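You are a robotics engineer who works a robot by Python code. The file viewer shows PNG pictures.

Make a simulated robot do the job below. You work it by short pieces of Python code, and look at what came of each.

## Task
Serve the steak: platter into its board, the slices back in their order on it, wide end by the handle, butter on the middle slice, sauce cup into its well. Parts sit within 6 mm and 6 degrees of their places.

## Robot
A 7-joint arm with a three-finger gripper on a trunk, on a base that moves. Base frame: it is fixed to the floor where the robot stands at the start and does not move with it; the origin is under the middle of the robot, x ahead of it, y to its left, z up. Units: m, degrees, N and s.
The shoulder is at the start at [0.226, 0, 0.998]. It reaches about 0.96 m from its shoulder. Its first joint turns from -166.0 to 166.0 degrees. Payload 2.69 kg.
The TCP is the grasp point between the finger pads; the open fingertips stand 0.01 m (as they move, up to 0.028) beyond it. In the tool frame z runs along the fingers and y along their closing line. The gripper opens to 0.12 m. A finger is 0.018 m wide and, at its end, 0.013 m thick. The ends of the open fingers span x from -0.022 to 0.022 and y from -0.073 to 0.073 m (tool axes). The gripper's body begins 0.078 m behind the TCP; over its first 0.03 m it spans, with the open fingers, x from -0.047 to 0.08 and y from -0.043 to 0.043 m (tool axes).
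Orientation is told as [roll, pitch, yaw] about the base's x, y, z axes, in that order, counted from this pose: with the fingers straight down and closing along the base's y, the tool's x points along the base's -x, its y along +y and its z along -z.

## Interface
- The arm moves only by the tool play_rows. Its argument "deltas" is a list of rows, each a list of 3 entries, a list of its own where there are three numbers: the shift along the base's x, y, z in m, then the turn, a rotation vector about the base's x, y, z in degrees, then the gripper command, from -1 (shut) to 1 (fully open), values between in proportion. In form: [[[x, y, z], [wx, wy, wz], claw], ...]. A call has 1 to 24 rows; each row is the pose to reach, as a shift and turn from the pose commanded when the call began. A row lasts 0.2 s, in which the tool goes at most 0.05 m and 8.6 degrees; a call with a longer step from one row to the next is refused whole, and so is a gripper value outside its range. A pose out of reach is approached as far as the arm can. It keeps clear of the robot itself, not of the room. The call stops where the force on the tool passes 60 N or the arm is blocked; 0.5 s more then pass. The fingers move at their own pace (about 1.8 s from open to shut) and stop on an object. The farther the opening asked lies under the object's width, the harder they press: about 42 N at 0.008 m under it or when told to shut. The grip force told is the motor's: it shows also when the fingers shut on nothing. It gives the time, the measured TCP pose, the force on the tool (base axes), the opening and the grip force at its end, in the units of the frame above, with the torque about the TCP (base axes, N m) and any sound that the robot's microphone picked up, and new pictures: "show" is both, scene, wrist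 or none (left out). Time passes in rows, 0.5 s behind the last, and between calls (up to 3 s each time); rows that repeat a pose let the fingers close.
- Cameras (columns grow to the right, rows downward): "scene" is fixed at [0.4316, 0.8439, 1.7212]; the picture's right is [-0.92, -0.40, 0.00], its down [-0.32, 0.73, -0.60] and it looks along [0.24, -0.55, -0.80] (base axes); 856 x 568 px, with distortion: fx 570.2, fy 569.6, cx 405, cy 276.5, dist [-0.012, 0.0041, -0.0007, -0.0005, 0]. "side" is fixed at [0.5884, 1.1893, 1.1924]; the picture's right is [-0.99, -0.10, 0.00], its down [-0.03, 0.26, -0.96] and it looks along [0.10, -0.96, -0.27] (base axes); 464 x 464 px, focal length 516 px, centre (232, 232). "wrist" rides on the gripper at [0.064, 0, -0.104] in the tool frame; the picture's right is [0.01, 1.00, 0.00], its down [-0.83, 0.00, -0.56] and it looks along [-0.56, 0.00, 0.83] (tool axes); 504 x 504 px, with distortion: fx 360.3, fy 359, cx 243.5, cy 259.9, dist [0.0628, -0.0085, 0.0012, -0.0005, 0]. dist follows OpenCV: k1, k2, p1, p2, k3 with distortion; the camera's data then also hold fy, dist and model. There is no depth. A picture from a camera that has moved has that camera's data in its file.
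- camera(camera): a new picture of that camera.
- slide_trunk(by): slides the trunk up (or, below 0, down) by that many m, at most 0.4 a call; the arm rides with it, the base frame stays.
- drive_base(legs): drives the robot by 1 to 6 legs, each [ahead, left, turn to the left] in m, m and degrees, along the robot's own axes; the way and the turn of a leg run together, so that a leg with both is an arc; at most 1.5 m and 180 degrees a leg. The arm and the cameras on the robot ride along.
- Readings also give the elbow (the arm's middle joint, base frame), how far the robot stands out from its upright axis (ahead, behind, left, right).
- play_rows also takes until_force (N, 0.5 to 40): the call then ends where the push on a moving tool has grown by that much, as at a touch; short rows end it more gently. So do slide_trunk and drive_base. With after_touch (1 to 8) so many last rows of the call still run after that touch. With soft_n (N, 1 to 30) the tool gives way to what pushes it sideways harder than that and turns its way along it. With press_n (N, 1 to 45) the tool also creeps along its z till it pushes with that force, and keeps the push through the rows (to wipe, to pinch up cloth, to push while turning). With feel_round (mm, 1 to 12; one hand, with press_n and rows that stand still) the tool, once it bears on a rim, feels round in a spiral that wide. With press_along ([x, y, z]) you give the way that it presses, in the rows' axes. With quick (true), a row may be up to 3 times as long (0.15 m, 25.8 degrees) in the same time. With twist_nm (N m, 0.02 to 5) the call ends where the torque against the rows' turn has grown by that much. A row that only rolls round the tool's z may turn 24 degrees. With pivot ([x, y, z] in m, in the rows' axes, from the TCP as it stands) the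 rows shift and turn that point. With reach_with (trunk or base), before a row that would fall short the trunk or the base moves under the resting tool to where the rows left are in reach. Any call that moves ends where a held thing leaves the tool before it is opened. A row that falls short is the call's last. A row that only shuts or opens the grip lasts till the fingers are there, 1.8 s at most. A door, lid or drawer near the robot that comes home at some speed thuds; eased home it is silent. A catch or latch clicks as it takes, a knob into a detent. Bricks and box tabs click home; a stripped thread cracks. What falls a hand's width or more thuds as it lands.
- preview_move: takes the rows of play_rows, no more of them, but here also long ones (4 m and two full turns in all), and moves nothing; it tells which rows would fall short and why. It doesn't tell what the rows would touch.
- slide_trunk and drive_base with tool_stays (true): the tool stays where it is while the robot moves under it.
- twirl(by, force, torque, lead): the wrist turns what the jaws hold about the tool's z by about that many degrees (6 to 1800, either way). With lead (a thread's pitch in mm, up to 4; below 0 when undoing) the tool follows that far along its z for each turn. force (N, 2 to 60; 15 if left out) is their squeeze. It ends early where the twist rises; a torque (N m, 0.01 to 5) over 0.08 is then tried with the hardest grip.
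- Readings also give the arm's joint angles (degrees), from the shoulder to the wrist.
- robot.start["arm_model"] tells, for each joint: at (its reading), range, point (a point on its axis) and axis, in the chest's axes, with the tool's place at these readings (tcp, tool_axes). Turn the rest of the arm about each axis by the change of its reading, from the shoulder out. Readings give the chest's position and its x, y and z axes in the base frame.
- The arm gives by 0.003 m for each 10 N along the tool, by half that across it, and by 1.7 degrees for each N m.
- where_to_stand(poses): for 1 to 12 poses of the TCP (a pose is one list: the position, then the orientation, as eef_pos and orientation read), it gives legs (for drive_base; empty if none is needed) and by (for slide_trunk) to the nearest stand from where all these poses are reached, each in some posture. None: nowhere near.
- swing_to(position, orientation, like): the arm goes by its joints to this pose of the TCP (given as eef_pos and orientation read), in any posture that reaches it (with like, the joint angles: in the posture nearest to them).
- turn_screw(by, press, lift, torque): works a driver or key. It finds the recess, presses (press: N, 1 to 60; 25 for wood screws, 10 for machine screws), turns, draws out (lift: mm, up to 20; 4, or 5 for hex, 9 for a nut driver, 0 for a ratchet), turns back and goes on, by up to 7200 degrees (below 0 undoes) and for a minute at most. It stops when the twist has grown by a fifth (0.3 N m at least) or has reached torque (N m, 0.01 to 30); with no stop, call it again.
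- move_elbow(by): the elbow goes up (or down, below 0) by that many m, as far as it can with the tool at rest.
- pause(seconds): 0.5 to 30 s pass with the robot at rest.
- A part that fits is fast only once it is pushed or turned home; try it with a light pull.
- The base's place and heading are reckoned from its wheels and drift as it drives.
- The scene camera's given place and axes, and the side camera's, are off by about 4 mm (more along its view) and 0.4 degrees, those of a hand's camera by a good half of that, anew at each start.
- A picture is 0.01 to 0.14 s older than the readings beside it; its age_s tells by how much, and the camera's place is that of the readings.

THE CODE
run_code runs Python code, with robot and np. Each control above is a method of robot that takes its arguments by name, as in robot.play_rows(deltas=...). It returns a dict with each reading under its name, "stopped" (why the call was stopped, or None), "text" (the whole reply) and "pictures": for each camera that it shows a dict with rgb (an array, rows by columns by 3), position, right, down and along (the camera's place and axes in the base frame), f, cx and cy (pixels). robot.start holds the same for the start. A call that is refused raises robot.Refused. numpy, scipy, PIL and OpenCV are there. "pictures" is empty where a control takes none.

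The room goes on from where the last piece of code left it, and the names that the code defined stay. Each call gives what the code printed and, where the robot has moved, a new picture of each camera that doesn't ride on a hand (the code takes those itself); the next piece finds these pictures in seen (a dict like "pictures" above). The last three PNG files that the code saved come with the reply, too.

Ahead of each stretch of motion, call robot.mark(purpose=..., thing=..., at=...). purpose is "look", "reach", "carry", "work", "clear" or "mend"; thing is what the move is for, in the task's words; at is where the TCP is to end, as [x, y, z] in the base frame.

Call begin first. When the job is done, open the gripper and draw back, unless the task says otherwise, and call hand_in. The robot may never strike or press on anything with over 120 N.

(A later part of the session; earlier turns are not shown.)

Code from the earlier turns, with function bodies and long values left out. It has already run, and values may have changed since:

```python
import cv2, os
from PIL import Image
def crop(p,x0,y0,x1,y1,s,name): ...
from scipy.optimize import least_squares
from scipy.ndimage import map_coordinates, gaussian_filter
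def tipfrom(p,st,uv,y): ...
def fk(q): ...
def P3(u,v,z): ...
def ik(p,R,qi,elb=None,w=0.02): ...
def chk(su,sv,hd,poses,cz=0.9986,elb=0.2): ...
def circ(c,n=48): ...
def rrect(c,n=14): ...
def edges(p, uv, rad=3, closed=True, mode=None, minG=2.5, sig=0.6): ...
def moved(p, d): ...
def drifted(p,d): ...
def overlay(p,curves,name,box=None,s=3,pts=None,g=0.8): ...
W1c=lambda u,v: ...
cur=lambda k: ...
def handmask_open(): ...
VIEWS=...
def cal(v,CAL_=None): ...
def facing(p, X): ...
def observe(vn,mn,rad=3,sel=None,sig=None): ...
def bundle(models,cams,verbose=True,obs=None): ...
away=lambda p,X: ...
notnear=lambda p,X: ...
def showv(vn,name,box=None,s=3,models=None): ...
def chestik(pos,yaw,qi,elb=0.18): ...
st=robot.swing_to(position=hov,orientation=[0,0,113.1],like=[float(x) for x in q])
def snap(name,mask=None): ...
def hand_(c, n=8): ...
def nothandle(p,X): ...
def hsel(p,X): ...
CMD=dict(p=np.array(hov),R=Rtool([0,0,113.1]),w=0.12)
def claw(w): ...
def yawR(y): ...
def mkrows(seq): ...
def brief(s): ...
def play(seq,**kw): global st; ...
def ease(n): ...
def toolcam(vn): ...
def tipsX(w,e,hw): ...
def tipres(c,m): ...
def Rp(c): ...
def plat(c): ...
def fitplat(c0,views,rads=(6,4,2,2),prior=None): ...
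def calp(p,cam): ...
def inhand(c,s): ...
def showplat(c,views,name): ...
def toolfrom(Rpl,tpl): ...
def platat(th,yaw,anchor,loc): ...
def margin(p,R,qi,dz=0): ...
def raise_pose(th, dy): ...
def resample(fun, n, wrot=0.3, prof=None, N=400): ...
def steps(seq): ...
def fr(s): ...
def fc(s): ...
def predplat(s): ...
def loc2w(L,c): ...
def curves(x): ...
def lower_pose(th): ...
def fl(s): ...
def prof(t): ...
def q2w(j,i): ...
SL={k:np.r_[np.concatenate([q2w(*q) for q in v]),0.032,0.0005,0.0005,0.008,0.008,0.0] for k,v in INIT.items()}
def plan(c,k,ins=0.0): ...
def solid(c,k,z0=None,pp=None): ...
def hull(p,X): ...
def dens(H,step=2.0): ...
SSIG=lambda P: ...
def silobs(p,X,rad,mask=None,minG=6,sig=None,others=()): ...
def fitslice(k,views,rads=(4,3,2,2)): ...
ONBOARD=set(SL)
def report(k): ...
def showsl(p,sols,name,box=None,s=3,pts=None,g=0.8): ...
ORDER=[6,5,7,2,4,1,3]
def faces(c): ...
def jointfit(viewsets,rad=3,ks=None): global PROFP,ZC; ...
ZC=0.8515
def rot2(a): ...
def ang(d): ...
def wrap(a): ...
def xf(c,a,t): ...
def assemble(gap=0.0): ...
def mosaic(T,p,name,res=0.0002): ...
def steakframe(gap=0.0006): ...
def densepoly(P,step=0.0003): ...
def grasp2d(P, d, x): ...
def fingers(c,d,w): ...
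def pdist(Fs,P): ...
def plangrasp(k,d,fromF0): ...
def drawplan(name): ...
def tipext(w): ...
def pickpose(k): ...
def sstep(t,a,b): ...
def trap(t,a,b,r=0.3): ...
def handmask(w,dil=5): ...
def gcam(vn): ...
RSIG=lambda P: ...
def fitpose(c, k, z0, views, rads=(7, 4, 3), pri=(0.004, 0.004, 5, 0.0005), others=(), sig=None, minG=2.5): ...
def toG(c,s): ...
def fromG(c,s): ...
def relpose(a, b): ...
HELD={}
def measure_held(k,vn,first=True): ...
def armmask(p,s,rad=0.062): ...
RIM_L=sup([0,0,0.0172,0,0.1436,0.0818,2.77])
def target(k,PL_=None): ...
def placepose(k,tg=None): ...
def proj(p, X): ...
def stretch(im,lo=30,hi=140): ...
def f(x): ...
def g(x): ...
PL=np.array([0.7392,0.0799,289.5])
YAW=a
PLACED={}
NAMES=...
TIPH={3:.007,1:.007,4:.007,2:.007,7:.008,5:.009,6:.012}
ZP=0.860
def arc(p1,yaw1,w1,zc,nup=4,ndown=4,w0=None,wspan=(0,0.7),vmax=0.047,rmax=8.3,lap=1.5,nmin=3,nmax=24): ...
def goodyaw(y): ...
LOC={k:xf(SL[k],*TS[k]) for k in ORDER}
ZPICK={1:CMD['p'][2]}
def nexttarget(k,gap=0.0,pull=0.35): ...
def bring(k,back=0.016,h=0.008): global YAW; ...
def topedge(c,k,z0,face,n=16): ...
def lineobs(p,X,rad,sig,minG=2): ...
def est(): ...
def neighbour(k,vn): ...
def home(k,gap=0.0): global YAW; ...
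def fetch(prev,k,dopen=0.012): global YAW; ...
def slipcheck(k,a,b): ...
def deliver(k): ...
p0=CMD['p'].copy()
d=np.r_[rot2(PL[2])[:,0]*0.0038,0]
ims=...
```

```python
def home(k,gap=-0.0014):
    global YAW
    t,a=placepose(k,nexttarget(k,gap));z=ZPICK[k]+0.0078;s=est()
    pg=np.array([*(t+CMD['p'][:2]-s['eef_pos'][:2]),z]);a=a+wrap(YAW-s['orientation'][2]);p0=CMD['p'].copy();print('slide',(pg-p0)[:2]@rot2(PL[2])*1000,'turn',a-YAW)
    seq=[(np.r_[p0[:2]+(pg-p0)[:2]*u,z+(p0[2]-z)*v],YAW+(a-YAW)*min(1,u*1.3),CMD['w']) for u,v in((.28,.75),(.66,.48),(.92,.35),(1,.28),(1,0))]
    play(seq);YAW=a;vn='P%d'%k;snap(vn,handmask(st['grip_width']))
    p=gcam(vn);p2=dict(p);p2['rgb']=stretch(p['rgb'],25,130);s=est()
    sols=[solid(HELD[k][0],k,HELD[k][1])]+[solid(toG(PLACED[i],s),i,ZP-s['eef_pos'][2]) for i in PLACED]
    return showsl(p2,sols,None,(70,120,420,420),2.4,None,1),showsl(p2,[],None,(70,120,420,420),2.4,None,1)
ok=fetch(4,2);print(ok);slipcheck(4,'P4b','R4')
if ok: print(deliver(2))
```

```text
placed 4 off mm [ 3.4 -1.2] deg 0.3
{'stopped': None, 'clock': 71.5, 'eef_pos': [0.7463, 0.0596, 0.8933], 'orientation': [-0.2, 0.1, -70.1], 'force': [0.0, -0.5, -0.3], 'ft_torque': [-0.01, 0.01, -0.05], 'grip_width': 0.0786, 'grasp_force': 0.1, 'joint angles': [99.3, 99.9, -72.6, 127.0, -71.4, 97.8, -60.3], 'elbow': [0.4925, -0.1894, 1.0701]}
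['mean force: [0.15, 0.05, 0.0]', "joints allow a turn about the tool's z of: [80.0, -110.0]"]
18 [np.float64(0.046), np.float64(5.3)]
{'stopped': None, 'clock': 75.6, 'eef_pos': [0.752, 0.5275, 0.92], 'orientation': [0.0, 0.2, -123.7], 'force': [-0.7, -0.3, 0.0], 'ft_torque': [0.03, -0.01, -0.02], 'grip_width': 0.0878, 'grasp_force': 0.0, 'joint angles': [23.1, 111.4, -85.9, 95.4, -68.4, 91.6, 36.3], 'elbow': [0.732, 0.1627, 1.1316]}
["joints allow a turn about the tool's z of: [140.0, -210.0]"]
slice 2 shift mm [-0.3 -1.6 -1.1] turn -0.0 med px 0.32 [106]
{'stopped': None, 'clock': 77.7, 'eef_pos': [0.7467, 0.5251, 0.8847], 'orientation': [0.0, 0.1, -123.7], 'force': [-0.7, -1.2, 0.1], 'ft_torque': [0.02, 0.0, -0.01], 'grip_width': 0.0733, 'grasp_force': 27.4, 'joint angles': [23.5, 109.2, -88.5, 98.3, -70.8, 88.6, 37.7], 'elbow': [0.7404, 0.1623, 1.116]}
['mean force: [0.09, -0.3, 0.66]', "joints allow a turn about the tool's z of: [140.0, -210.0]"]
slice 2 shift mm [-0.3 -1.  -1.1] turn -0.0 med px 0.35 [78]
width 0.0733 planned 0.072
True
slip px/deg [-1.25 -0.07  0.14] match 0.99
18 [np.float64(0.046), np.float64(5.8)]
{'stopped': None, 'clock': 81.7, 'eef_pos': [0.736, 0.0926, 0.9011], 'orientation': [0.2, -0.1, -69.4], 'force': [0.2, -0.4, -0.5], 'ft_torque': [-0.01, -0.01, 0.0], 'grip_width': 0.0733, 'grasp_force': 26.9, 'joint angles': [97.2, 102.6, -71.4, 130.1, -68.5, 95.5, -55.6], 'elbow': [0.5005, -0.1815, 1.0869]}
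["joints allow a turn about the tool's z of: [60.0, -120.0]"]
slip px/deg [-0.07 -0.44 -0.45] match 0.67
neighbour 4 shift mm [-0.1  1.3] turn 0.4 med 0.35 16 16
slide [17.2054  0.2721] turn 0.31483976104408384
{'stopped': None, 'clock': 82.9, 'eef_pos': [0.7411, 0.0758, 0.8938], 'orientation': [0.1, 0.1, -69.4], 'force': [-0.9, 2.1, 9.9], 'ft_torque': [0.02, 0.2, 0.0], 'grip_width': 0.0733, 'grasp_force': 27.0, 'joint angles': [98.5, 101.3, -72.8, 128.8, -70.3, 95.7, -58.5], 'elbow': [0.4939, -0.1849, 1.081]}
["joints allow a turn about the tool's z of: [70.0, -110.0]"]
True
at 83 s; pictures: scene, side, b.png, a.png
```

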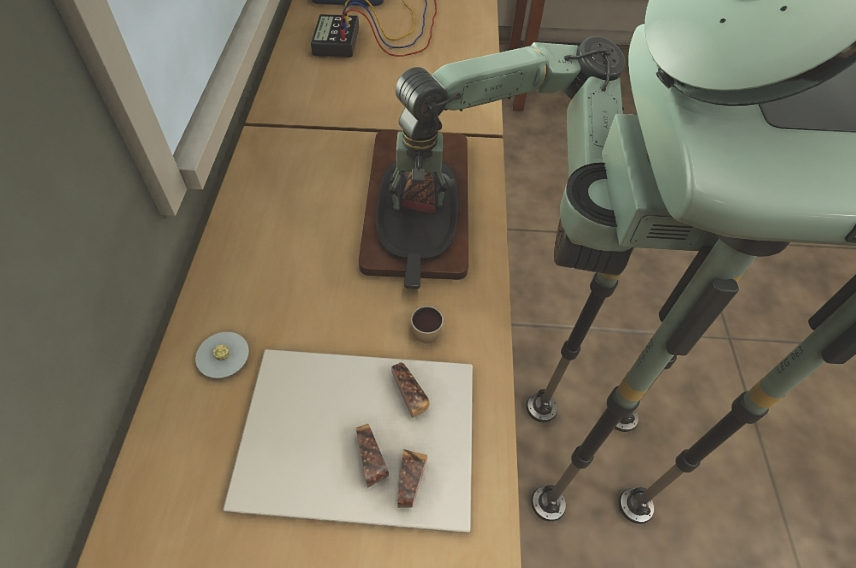

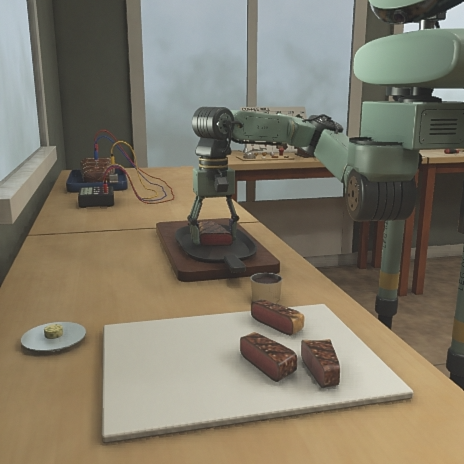

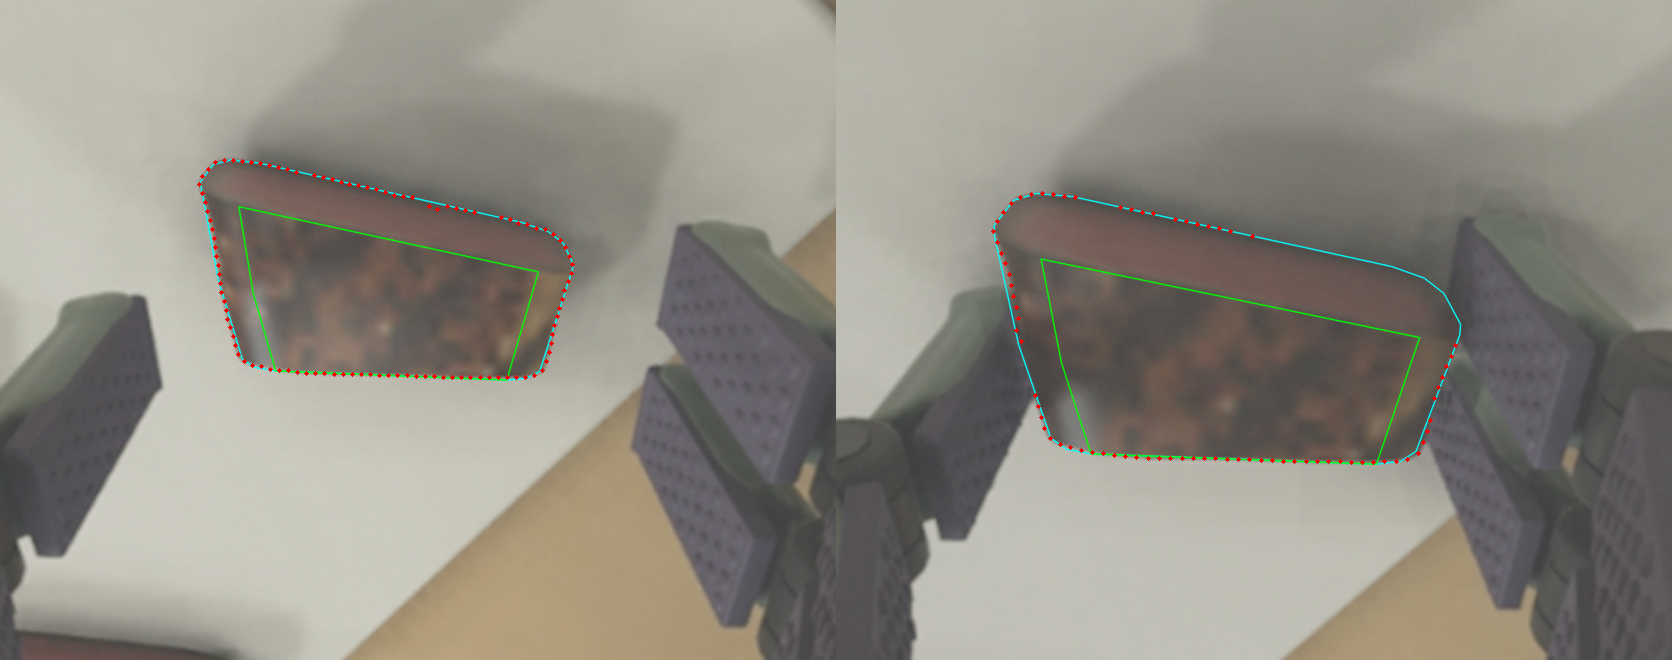

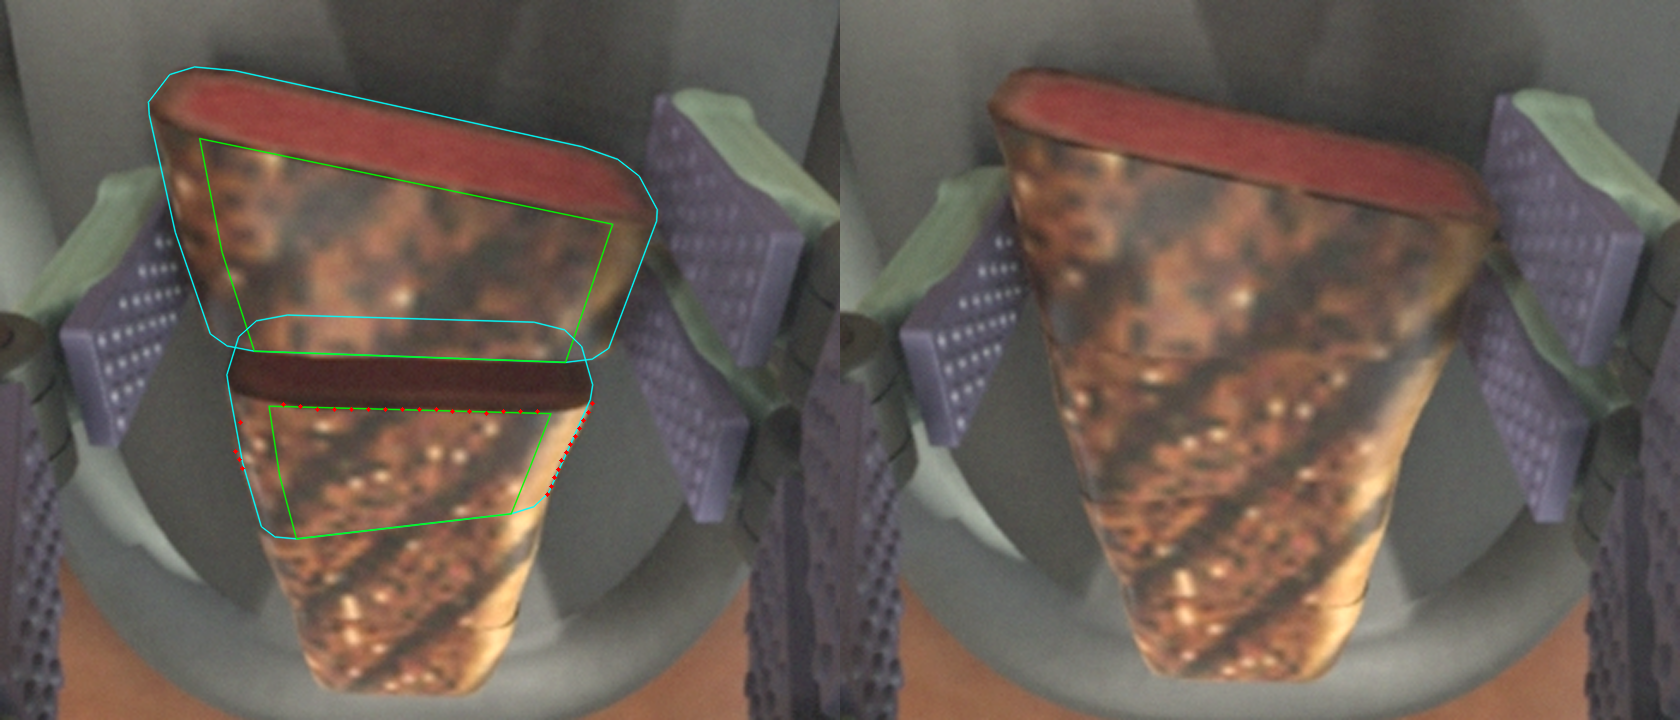

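```python
vn='P2';p=cal(vn);crop(stretch(p['rgb'],25,140),0,0,504,425,2.5,'a.png')
PLACED[2]=fromG(HELD[2][0],est())
a,t=relpose(LOC[2],PLACED[2]);print('steak frame by the held slice',(t-PL[:2])@rot2(PL[2])*1000,wrap(a-PL[2]))
a_,t_=relpose(LOC[2],fromG(HELD[2][0],st));print((t_-PL[:2])@rot2(PL[2])*1000)
cPl=np.r_[PL[:2],0.8541,PL[2],0,0]
def showall(p,name,box,s,frame,ks,g=0.7):
    im=showsl(p,[solid(xf(LOC[k],*frame),k,ZP) for k in ks],None,box,s,None,g)
    uv=(proj(p,plat(cPl)[:len(RIM_L)])-box[:2]+.5)*s-.5;cv2.polylines(im,[np.round(uv*16).astype(np.int32)],True,(255,255,0),1,cv2.LINE_AA,4)
    if name: Image.fromarray(im).save(name)
    return im
showall(p,'b.png',(0,0,504,425),2.5,(a,t),[2,4,1,3]);
Sn,Dn=calp(seen['scene'],'S'),calp(seen['side'],'D')
Image.fromarray(np.hstack([showall(Sn,None,(365,155,475,275),7,(a,t),[2,4,1,3]),showall(Dn,None,(165,180,275,300),7,(a,t),[2,4,1,3])])).save('c.png')
```

```text
steak frame by the held slice [ 4.683  -0.7131] 0.28938437193414757
[ 4.8331 -0.8266]
at 83 s; pictures: a.png, b.png, c.png
```

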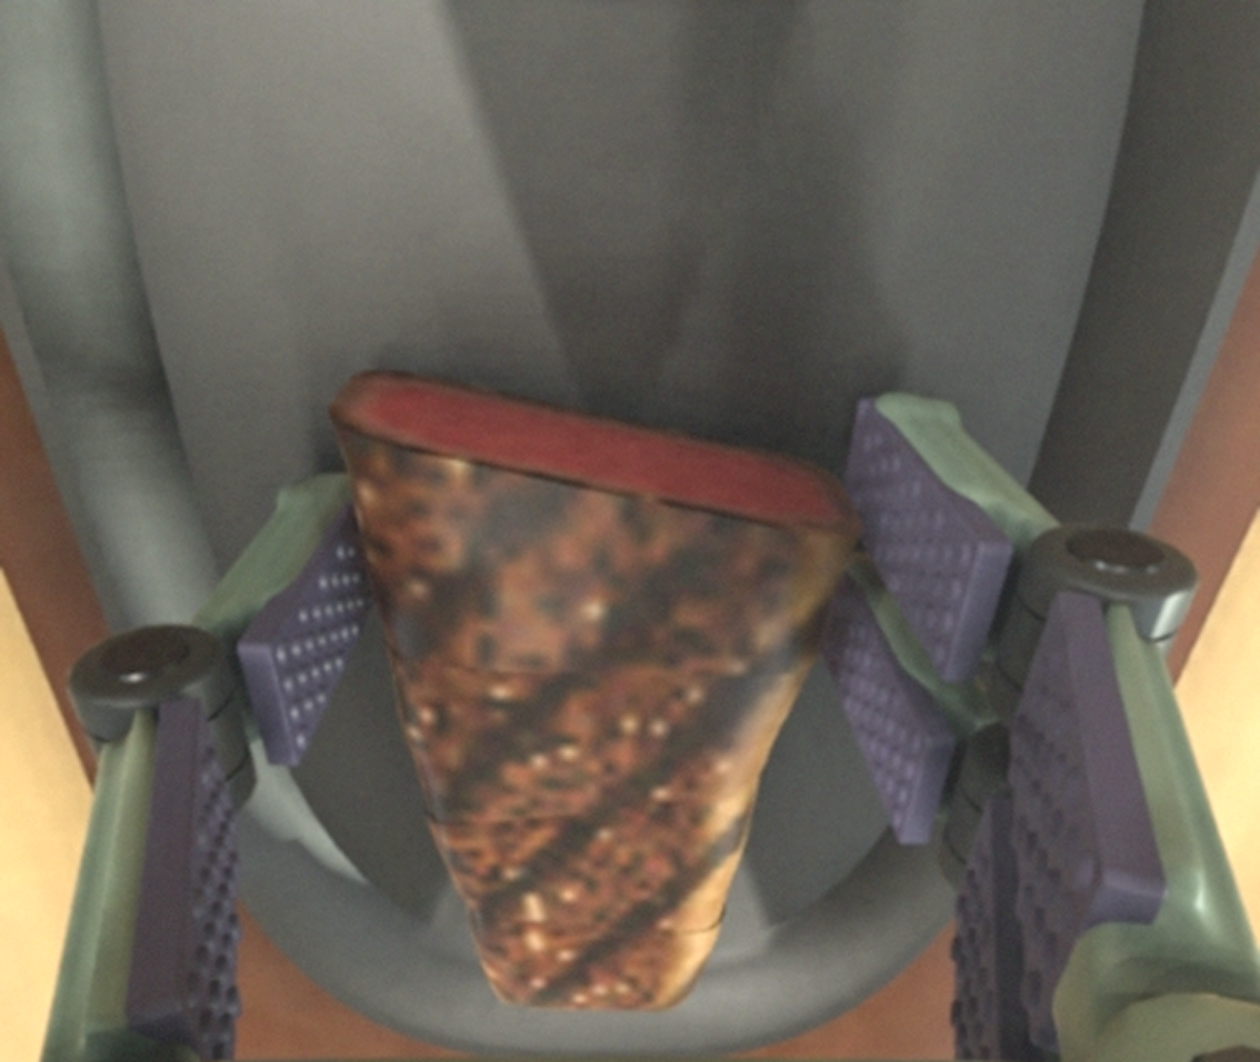

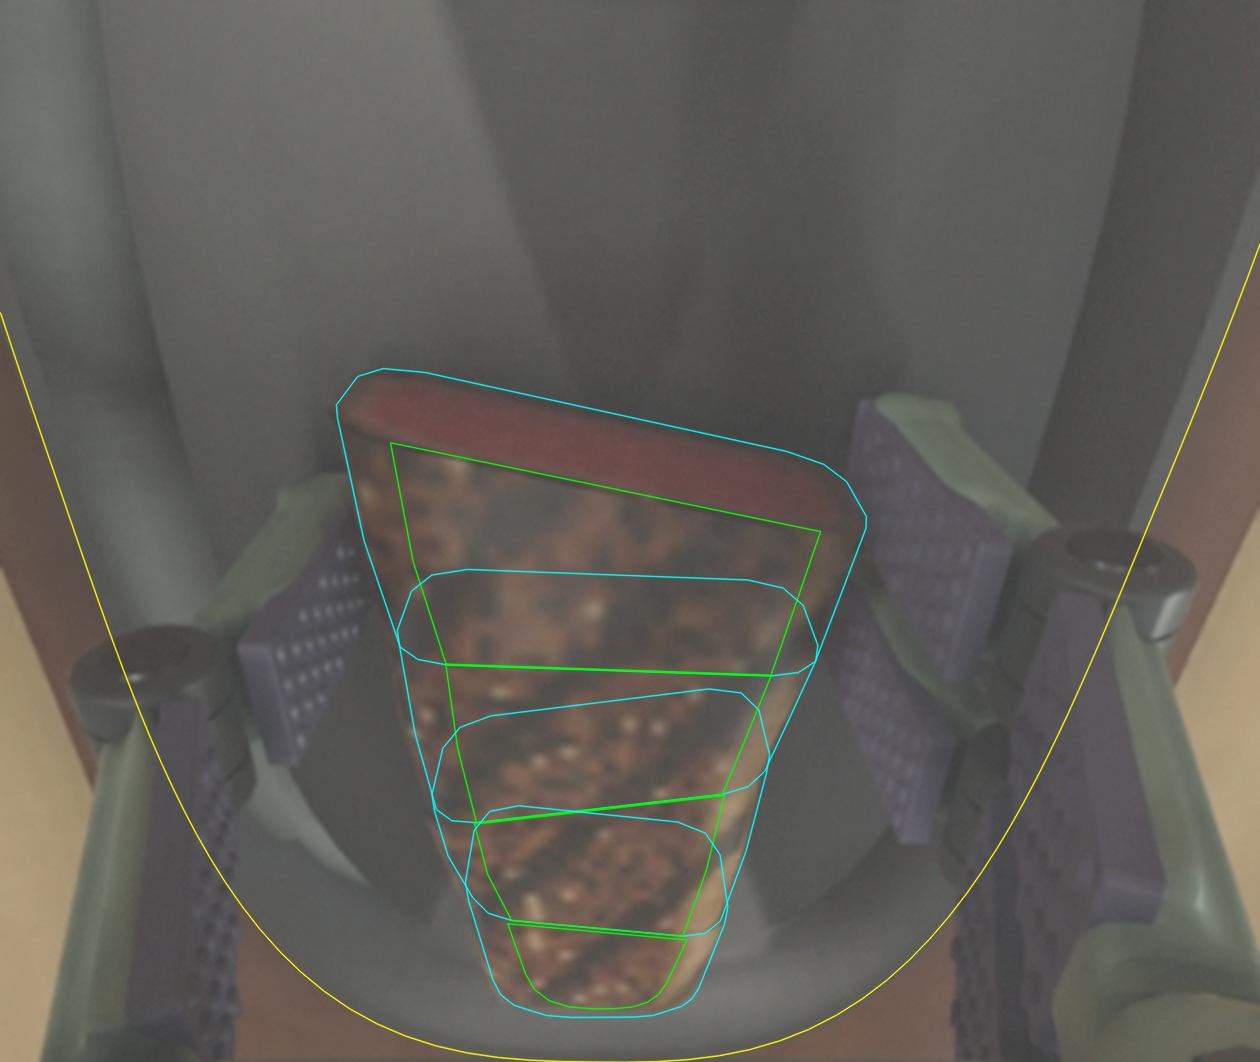

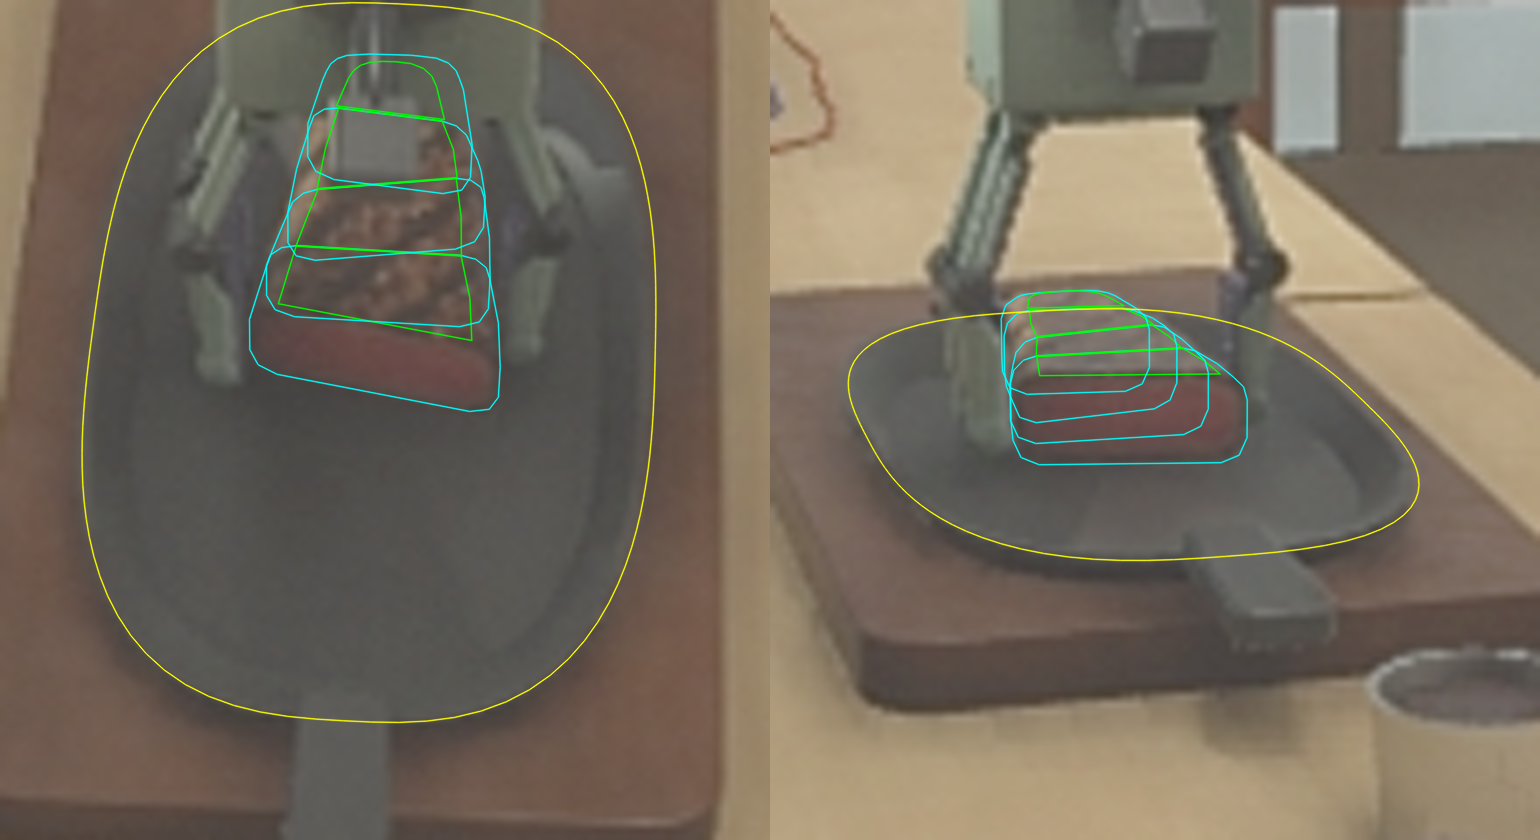

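```python
def home(k,gap=0.0005):
    global YAW
    t,a=placepose(k,nexttarget(k,gap));z=ZPICK[k]+0.0086;s=est()
    pg=np.array([*(t+CMD['p'][:2]-s['eef_pos'][:2]),z]);a=a+wrap(YAW-s['orientation'][2]);p0=CMD['p'].copy();print('slide',(pg-p0)[:2]@rot2(PL[2])*1000,'turn',a-YAW)
    seq=[(np.r_[p0[:2]+(pg-p0)[:2]*u,z+(p0[2]-z)*v],YAW+(a-YAW)*min(1,u*1.3),CMD['w']) for u,v in((.28,.75),(.66,.48),(.92,.35),(1,.25),(1,0))]
    play(seq);YAW=a;vn='P%d'%k;snap(vn,handmask(st['grip_width']))
    p=gcam(vn);p2=dict(p);p2['rgb']=stretch(p['rgb'],25,130);s=est()
    sols=[solid(HELD[k][0],k,HELD[k][1])]+[solid(toG(PLACED[i],s),i,ZP-s['eef_pos'][2]) for i in PLACED]
    return showsl(p2,sols,None,(70,120,420,420),2.4,None,1),showsl(p2,[],None,(70,120,420,420),2.4,None,1)
play([(CMD['p']+np.r_[-0.0014*rot2(PL[2])[:,0],0.002],YAW,CMD['w'])]);snap('P2b',handmask(st['grip_width']))
ok=fetch(2,7);print(ok);slipcheck(2,'P2b','R2')
ims=[cv2.resize(stretch(VIEWS[v]['p']['rgb'],25,130)[140:420,110:370],None,fx=3,fy=3,interpolation=cv2.INTER_CUBIC) for v in('P2b','R2')]
Image.fromarray(np.hstack(ims)).save('a.png')
```

```text
{'stopped': None, 'clock': 83.4, 'eef_pos': [0.741, 0.0762, 0.8939], 'orientation': [0.1, 0.0, -69.4], 'force': [1.5, -0.2, 0.6], 'ft_torque': [0.03, 0.01, 0.02], 'grip_width': 0.0733, 'grasp_force': 27.1, 'joint angles': [98.5, 101.5, -72.6, 129.0, -70.2, 95.7, -58.3], 'elbow': [0.4939, -0.1849, 1.081]}
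["joints allow a turn about the tool's z of: [70.0, -120.0]"]
placed 2 off mm [ 3.8 -0.7] deg 0.3
{'stopped': None, 'clock': 84.2, 'eef_pos': [0.7393, 0.0772, 0.8932], 'orientation': [0.1, 0.0, -69.4], 'force': [0.3, 0.1, -0.2], 'ft_torque': [0.01, -0.01, 0.02], 'grip_width': 0.0859, 'grasp_force': 0.2, 'joint angles': [98.5, 101.4, -72.6, 129.1, -70.3, 95.7, -58.3], 'elbow': [0.4939, -0.1849, 1.081]}
['mean force: [-0.18, -0.03, 0.1]', "joints allow a turn about the tool's z of: [70.0, -120.0]"]
21 [np.float64(0.046), np.float64(7.7)]
{'stopped': None, 'clock': 88.9, 'eef_pos': [0.5379, 0.5951, 0.9149], 'orientation': [0.0, 0.1, -163.6], 'force': [-0.4, -0.5, 0.0], 'ft_torque': [0.01, -0.01, 0.02], 'grip_width': 0.0961, 'grasp_force': 0.1, 'joint angles': [3.2, 111.2, -82.7, 106.1, -67.9, 90.9, 107.2], 'elbow': [0.7103, 0.2811, 1.1323]}
["joints allow a turn about the tool's z of: [70.0, -280.0]"]
slice 7 shift mm [ 1.6 -1.6  0. ] turn 0.0 med px 0.31 [78]
{'stopped': None, 'clock': 91.0, 'eef_pos': [0.5361, 0.5996, 0.883], 'orientation': [0.1, 0.1, -163.6], 'force': [-0.6, 0.0, 0.2], 'ft_torque': [0.0, 0.01, -0.03], 'grip_width': 0.0827, 'grasp_force': 32.4, 'joint angles': [2.4, 108.5, -85.3, 107.6, -71.2, 88.9, 108.5], 'elbow': [0.7142, 0.2857, 1.1158]}
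['mean force: [0.28, 0.24, -0.19]', "joints allow a turn about the tool's z of: [70.0, -280.0]"]
slice 7 shift mm [-0.5 -0.7 -0.5] turn 0.5 med px 0.36 [62]
width 0.0827 planned 0.0806
True
slip px/deg [ 0.03  0.2  -0.15] match 0.98
at 91 s; pictures: scene, side, b.png, a.png
```

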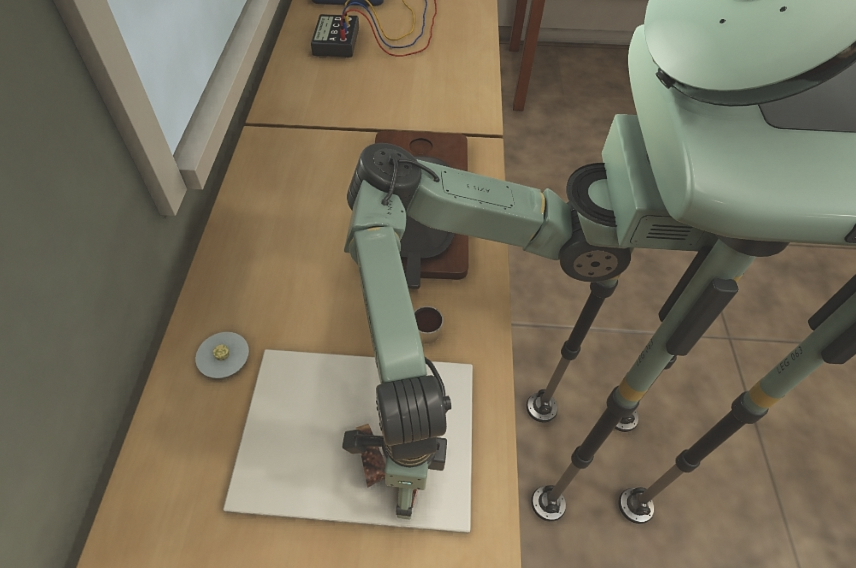

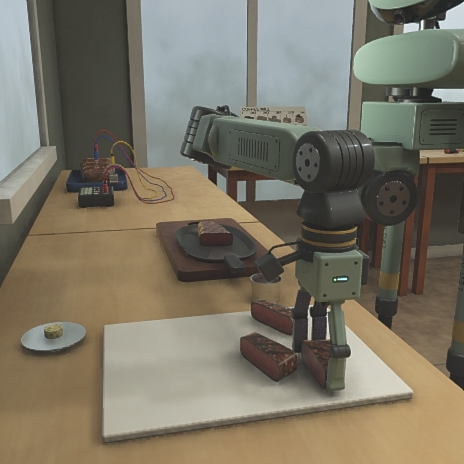

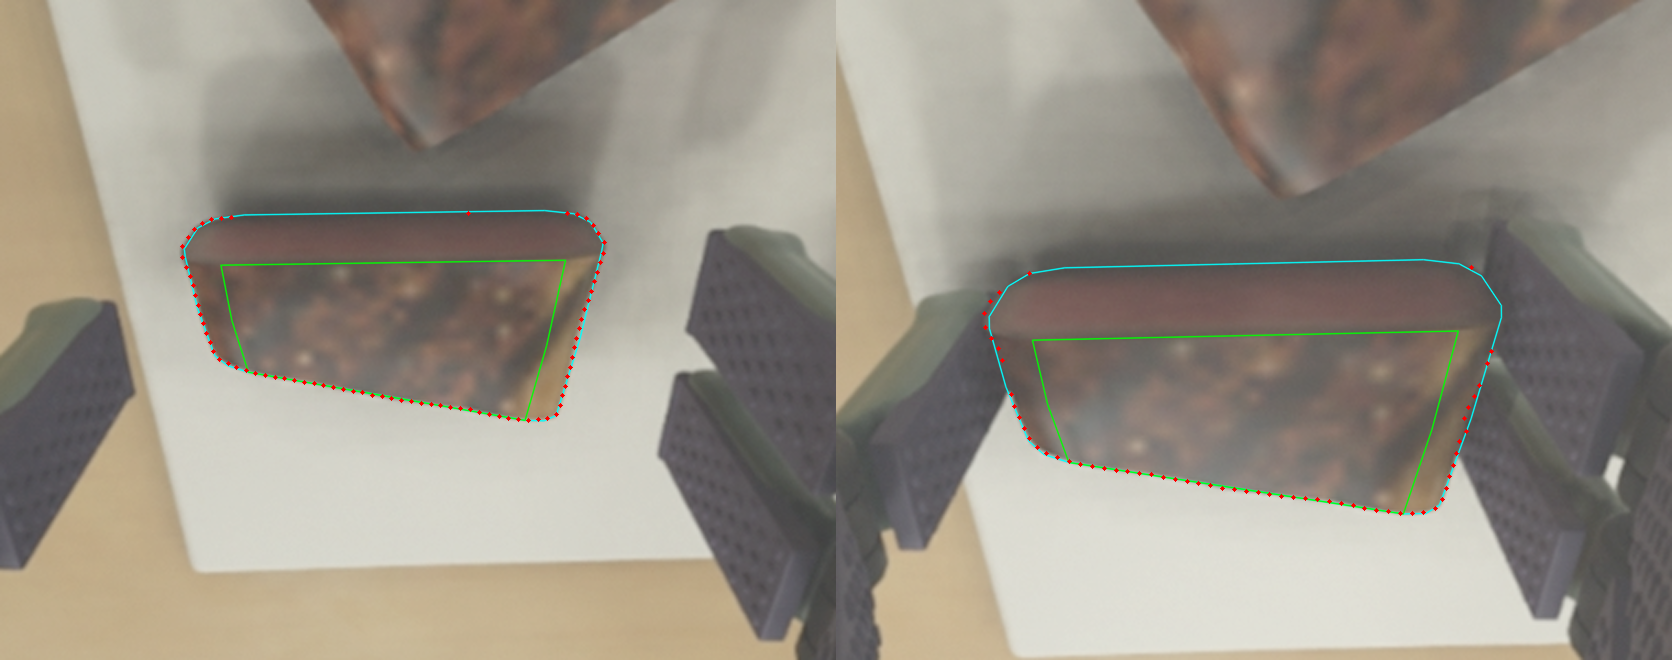

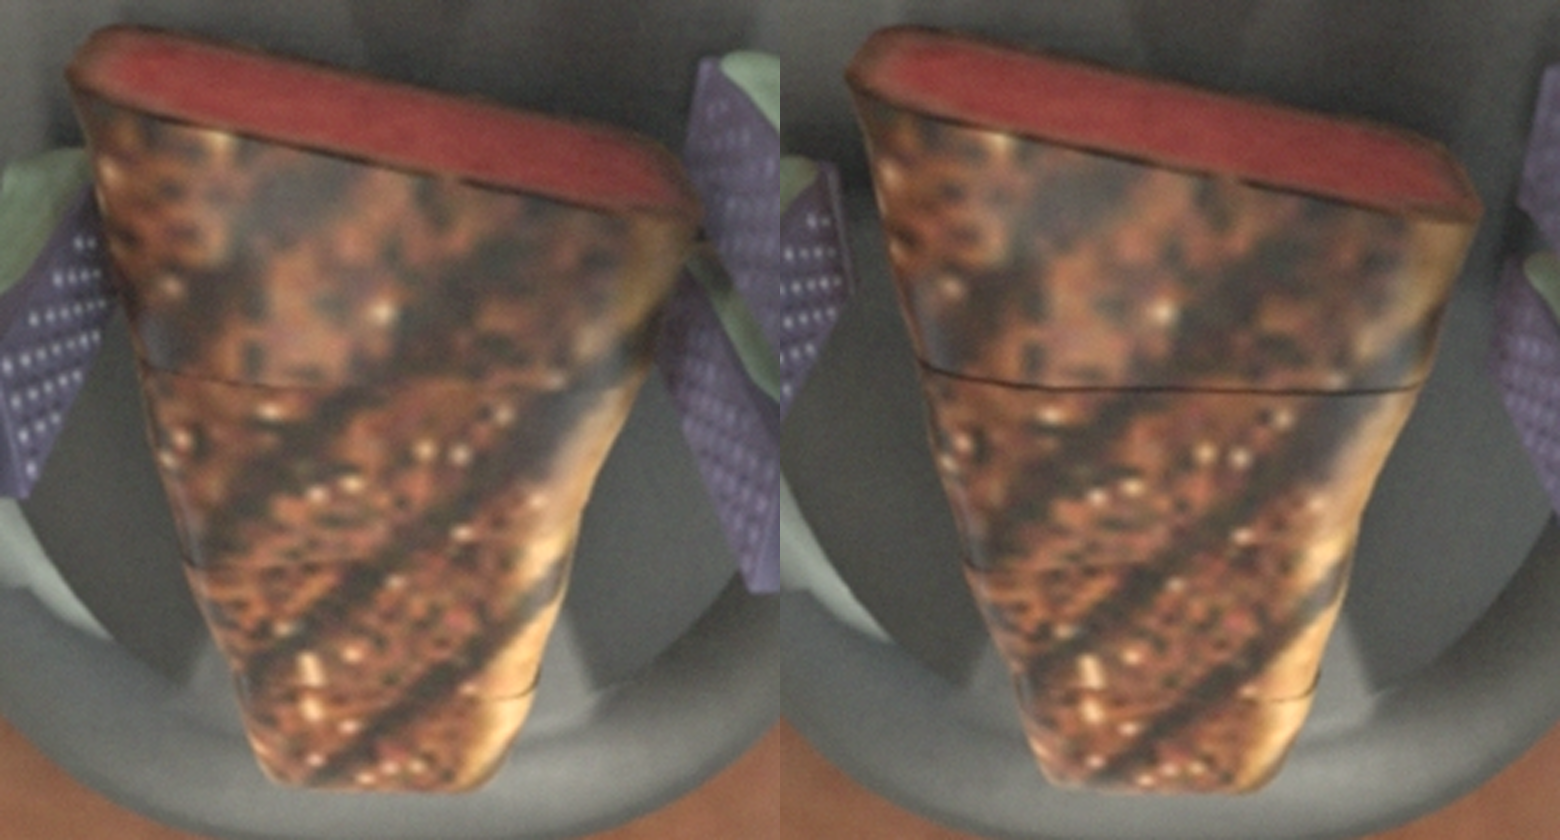

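```python
print(deliver(7))
```

```text
21 [np.float64(0.044), np.float64(8.0)]
{'stopped': None, 'clock': 95.7, 'eef_pos': [0.7228, 0.1258, 0.9], 'orientation': [-0.1, -0.1, -71.0], 'force': [0.2, -0.4, -0.5], 'ft_torque': [0.02, 0.01, -0.03], 'grip_width': 0.0827, 'grasp_force': 31.0, 'joint angles': [93.1, 101.5, -70.2, 132.6, -68.1, 96.5, -47.1], 'elbow': [0.5271, -0.1715, 1.0827]}
["joints allow a turn about the tool's z of: [60.0, -130.0]"]
slip px/deg [ 0.04 -0.33 -0.11] match 0.66
neighbour 2 shift mm [-2.1  0.1] turn -0.3 med 0.55 18 16
slide [14.6725  0.2121] turn -0.11964177772404128
{'stopped': None, 'clock': 97.0, 'eef_pos': [0.7286, 0.1095, 0.8915], 'orientation': [-0.1, -0.1, -71.0], 'force': [0.0, 0.6, -0.8], 'ft_torque': [0.01, -0.03, 0.0], 'grip_width': 0.0827, 'grasp_force': 31.5, 'joint angles': [94.5, 100.3, -71.5, 132.0, -69.8, 96.6, -49.6], 'elbow': [0.5187, -0.1784, 1.0781]}
["joints allow a turn about the tool's z of: [70.0, -120.0]"]
True
at 97 s; pictures: scene, side, a.png
```

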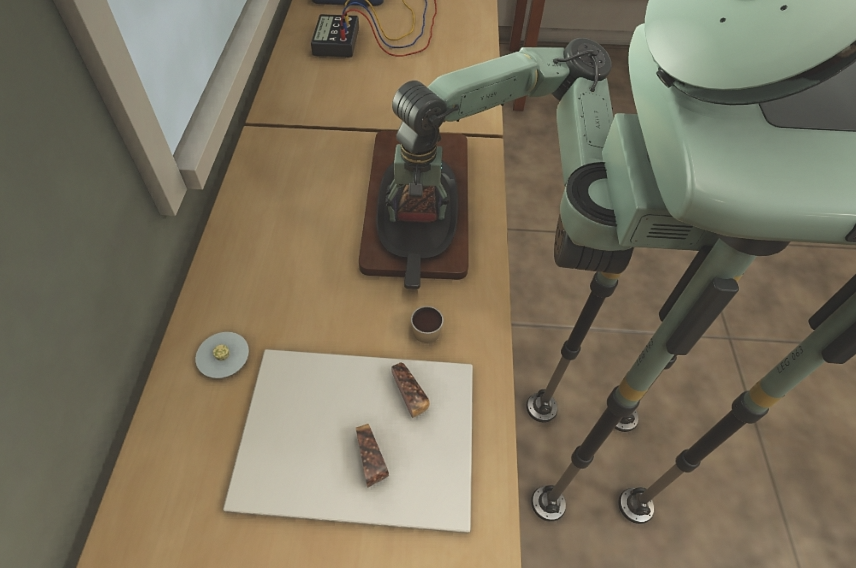

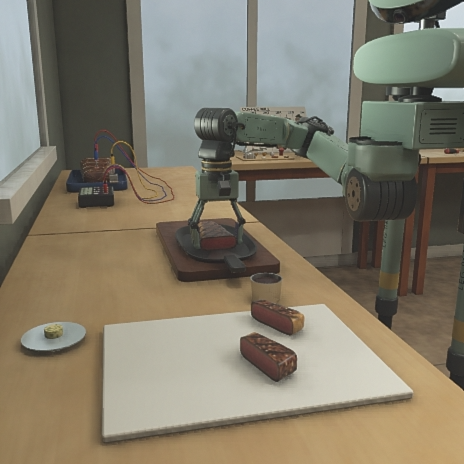

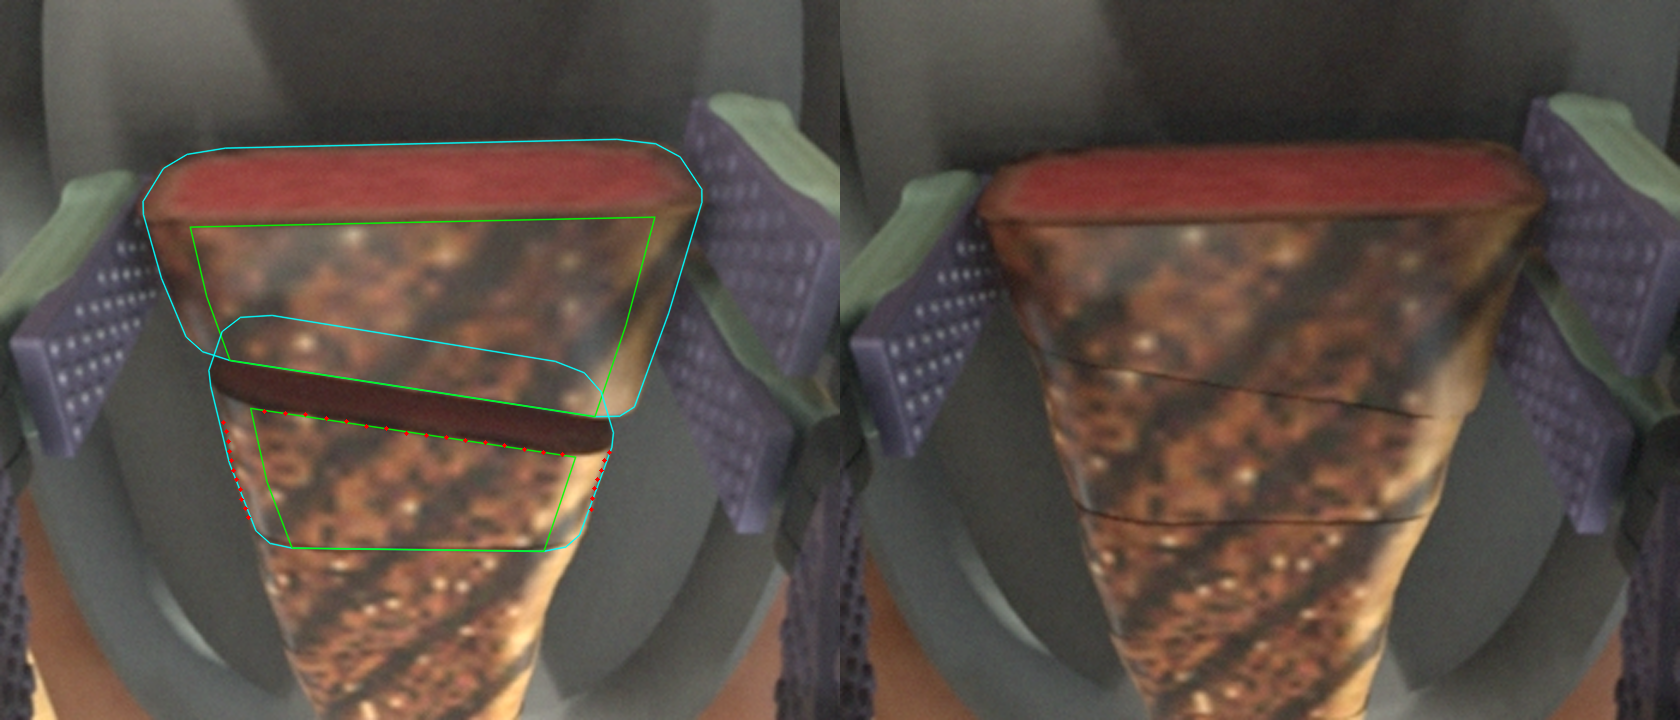

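```python
def letgo(prev,dopen=0.012):
    PLACED[prev]=fromG(HELD[prev][0],est());ONBOARD.discard(prev)
    a,t=relpose(target(prev),PLACED[prev]);print('placed',prev,'off mm',np.round((PLACED[prev][:8]-target(prev)[:8]).reshape(4,2).mean(0)@rot2(PL[2])*1000,1),'deg',round(a,1))
    wo=st['grip_width']+dopen;seq=[];p=CMD['p'].copy()
    if st['force'][2]<0.8: p=p-[0,0,0.0012];seq.append((p,CMD['R'],CMD['w']))
    robot.mark(purpose='clear',thing=NAMES[prev],at=[float(x) for x in CMD['p']+[0,0,0.05]])
    play(seq+[(p,CMD['R'],wo)]);snap('R%d'%prev,handmask(st['grip_width']))
def fetch(k,extra=0.016):
    global YAW
    c,y,w=pickpose(k);y=goodyaw(y);zg=ZC+TIPH[k]+tipext(w)
    robot.mark(purpose='reach',thing=NAMES[k],at=[float(c[0]),float(c[1]),float(zg)])
    seq=arc([*c,zg+0.035],y,w+extra,0.95,nup=4,ndown=3,wspan=(0.2,0.7));print(len(seq),[x.max() for x in steps(seq)])
    play(seq);YAW=y
    if st['stopped']: return False
    vn='A%d'%k;snap(vn,handmask(st['grip_width']));s=est()
    c1,z1,ob=fitpose(toG(SL[k],s),k,ZC-s['eef_pos'][2],[(gcam(vn),VIEWS[vn]['mask'],1,1)],pri=(0.004,0.004,5,0.00015),others=[solid(toG(SL[j],s),j,ZC-s['eef_pos'][2]) for j in ONBOARD if j!=k])
    imA=showsl(gcam(vn),[solid(c1,k,z1)],None,(60,60,440,360),2.2,ob[0][1],0.7)
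    c1=fromG(c1,s);an,tt=relpose(SL[k],c1)
    if np.linalg.norm(rot2(an)@c+tt-c)>0.005 or abs(an)>5: Image.fromarray(imA).save('a.png');print('check!');return False
    c=rot2(an)@c+tt;y+=an;err=(s['eef_pos']-CMD['p'])*[1,1,0]
    pg=np.array([*c,zg])-err;p0=CMD['p'].copy()
    play([(p0+(pg-p0)*u,y,w+extra) for u in ease(3)]+[(pg,y,w-0.0045)]*2);YAW=y;ZPICK[k]=zg
    vn='G%d'%k;snap(vn,handmask(st['grip_width']));s=est()
    m=np.zeros((504,504),bool);m[420:]=1
    cg,z,ob=fitpose(toG(c1,s),k,ZC-s['eef_pos'][2],[(gcam(vn),m,1,1)],pri=(0.004,0.004,5,0.0002));HELD[k]=(cg,z)
    imG=showsl(gcam(vn),[solid(cg,k,z)],None,(60,60,440,360),2.2,ob[0][1],0.65)
    Image.fromarray(np.hstack([imA,imG])).save('b.png');print('width',st['grip_width'],'planned',round(w,4))
    return st['grasp_force']>12 and abs(st['grip_width']-w)<0.004 and not st['stopped']
letgo(7);slipcheck(7,'P7','R7')
Image.fromarray(cv2.resize(stretch(VIEWS['R7']['p']['rgb'],25,130)[120:420,70:420],None,fx=2.6,fy=2.6,interpolation=cv2.INTER_CUBIC)).save('c.png')
ok=fetch(5);print(ok)
```

```text
placed 7 off mm [ 2.5 -0.5] deg 0.1
{'stopped': None, 'clock': 97.7, 'eef_pos': [0.7284, 0.109, 0.8909], 'orientation': [0.0, -0.1, -71.0], 'force': [0.0, -1.2, -0.6], 'ft_torque': [0.03, 0.05, -0.03], 'grip_width': 0.0945, 'grasp_force': 0.1, 'joint angles': [94.5, 100.3, -71.6, 132.1, -70.0, 96.5, -49.6], 'elbow': [0.5166, -0.1841, 1.0746]}
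["joints allow a turn about the tool's z of: [70.0, -120.0]"]
slip px/deg [-0.55  1.37  0.21] match 0.97
19 [np.float64(0.045), np.float64(5.5)]
{'stopped': None, 'clock': 101.9, 'eef_pos': [0.6041, 0.5819, 0.9158], 'orientation': [-0.2, -0.1, -129.7], 'force': [-0.1, 0.7, 0.4], 'ft_torque': [0.01, 0.03, 0.01], 'grip_width': 0.1017, 'grasp_force': 0.1, 'joint angles': [9.9, 110.1, -82.5, 103.4, -68.5, 92.1, 64.3], 'elbow': [0.721, 0.2441, 1.1245]}
["joints allow a turn about the tool's z of: [110.0, -240.0]"]
slice 5 shift mm [-0.2 -1.4 -1.3] turn -0.0 med px 0.2 [110]
{'stopped': None, 'clock': 103.9, 'eef_pos': [0.6049, 0.582, 0.8835], 'orientation': [-0.3, -0.1, -130.3], 'force': [-0.3, 0.1, 0.2], 'ft_torque': [0.02, -0.02, 0.02], 'grip_width': 0.089, 'grasp_force': 31.4, 'joint angles': [9.8, 107.3, -85.2, 105.5, -71.9, 89.7, 65.9], 'elbow': [0.7311, 0.2414, 1.1081]}
['mean force: [-0.19, -0.1, 0.67]', "joints allow a turn about the tool's z of: [110.0, -240.0]"]
slice 5 shift mm [-0.4 -0.1 -1.6] turn 0.1 med px 0.28 [92]
width 0.089 planned 0.086
True
at 104 s; pictures: scene, side, c.png, b.png
```

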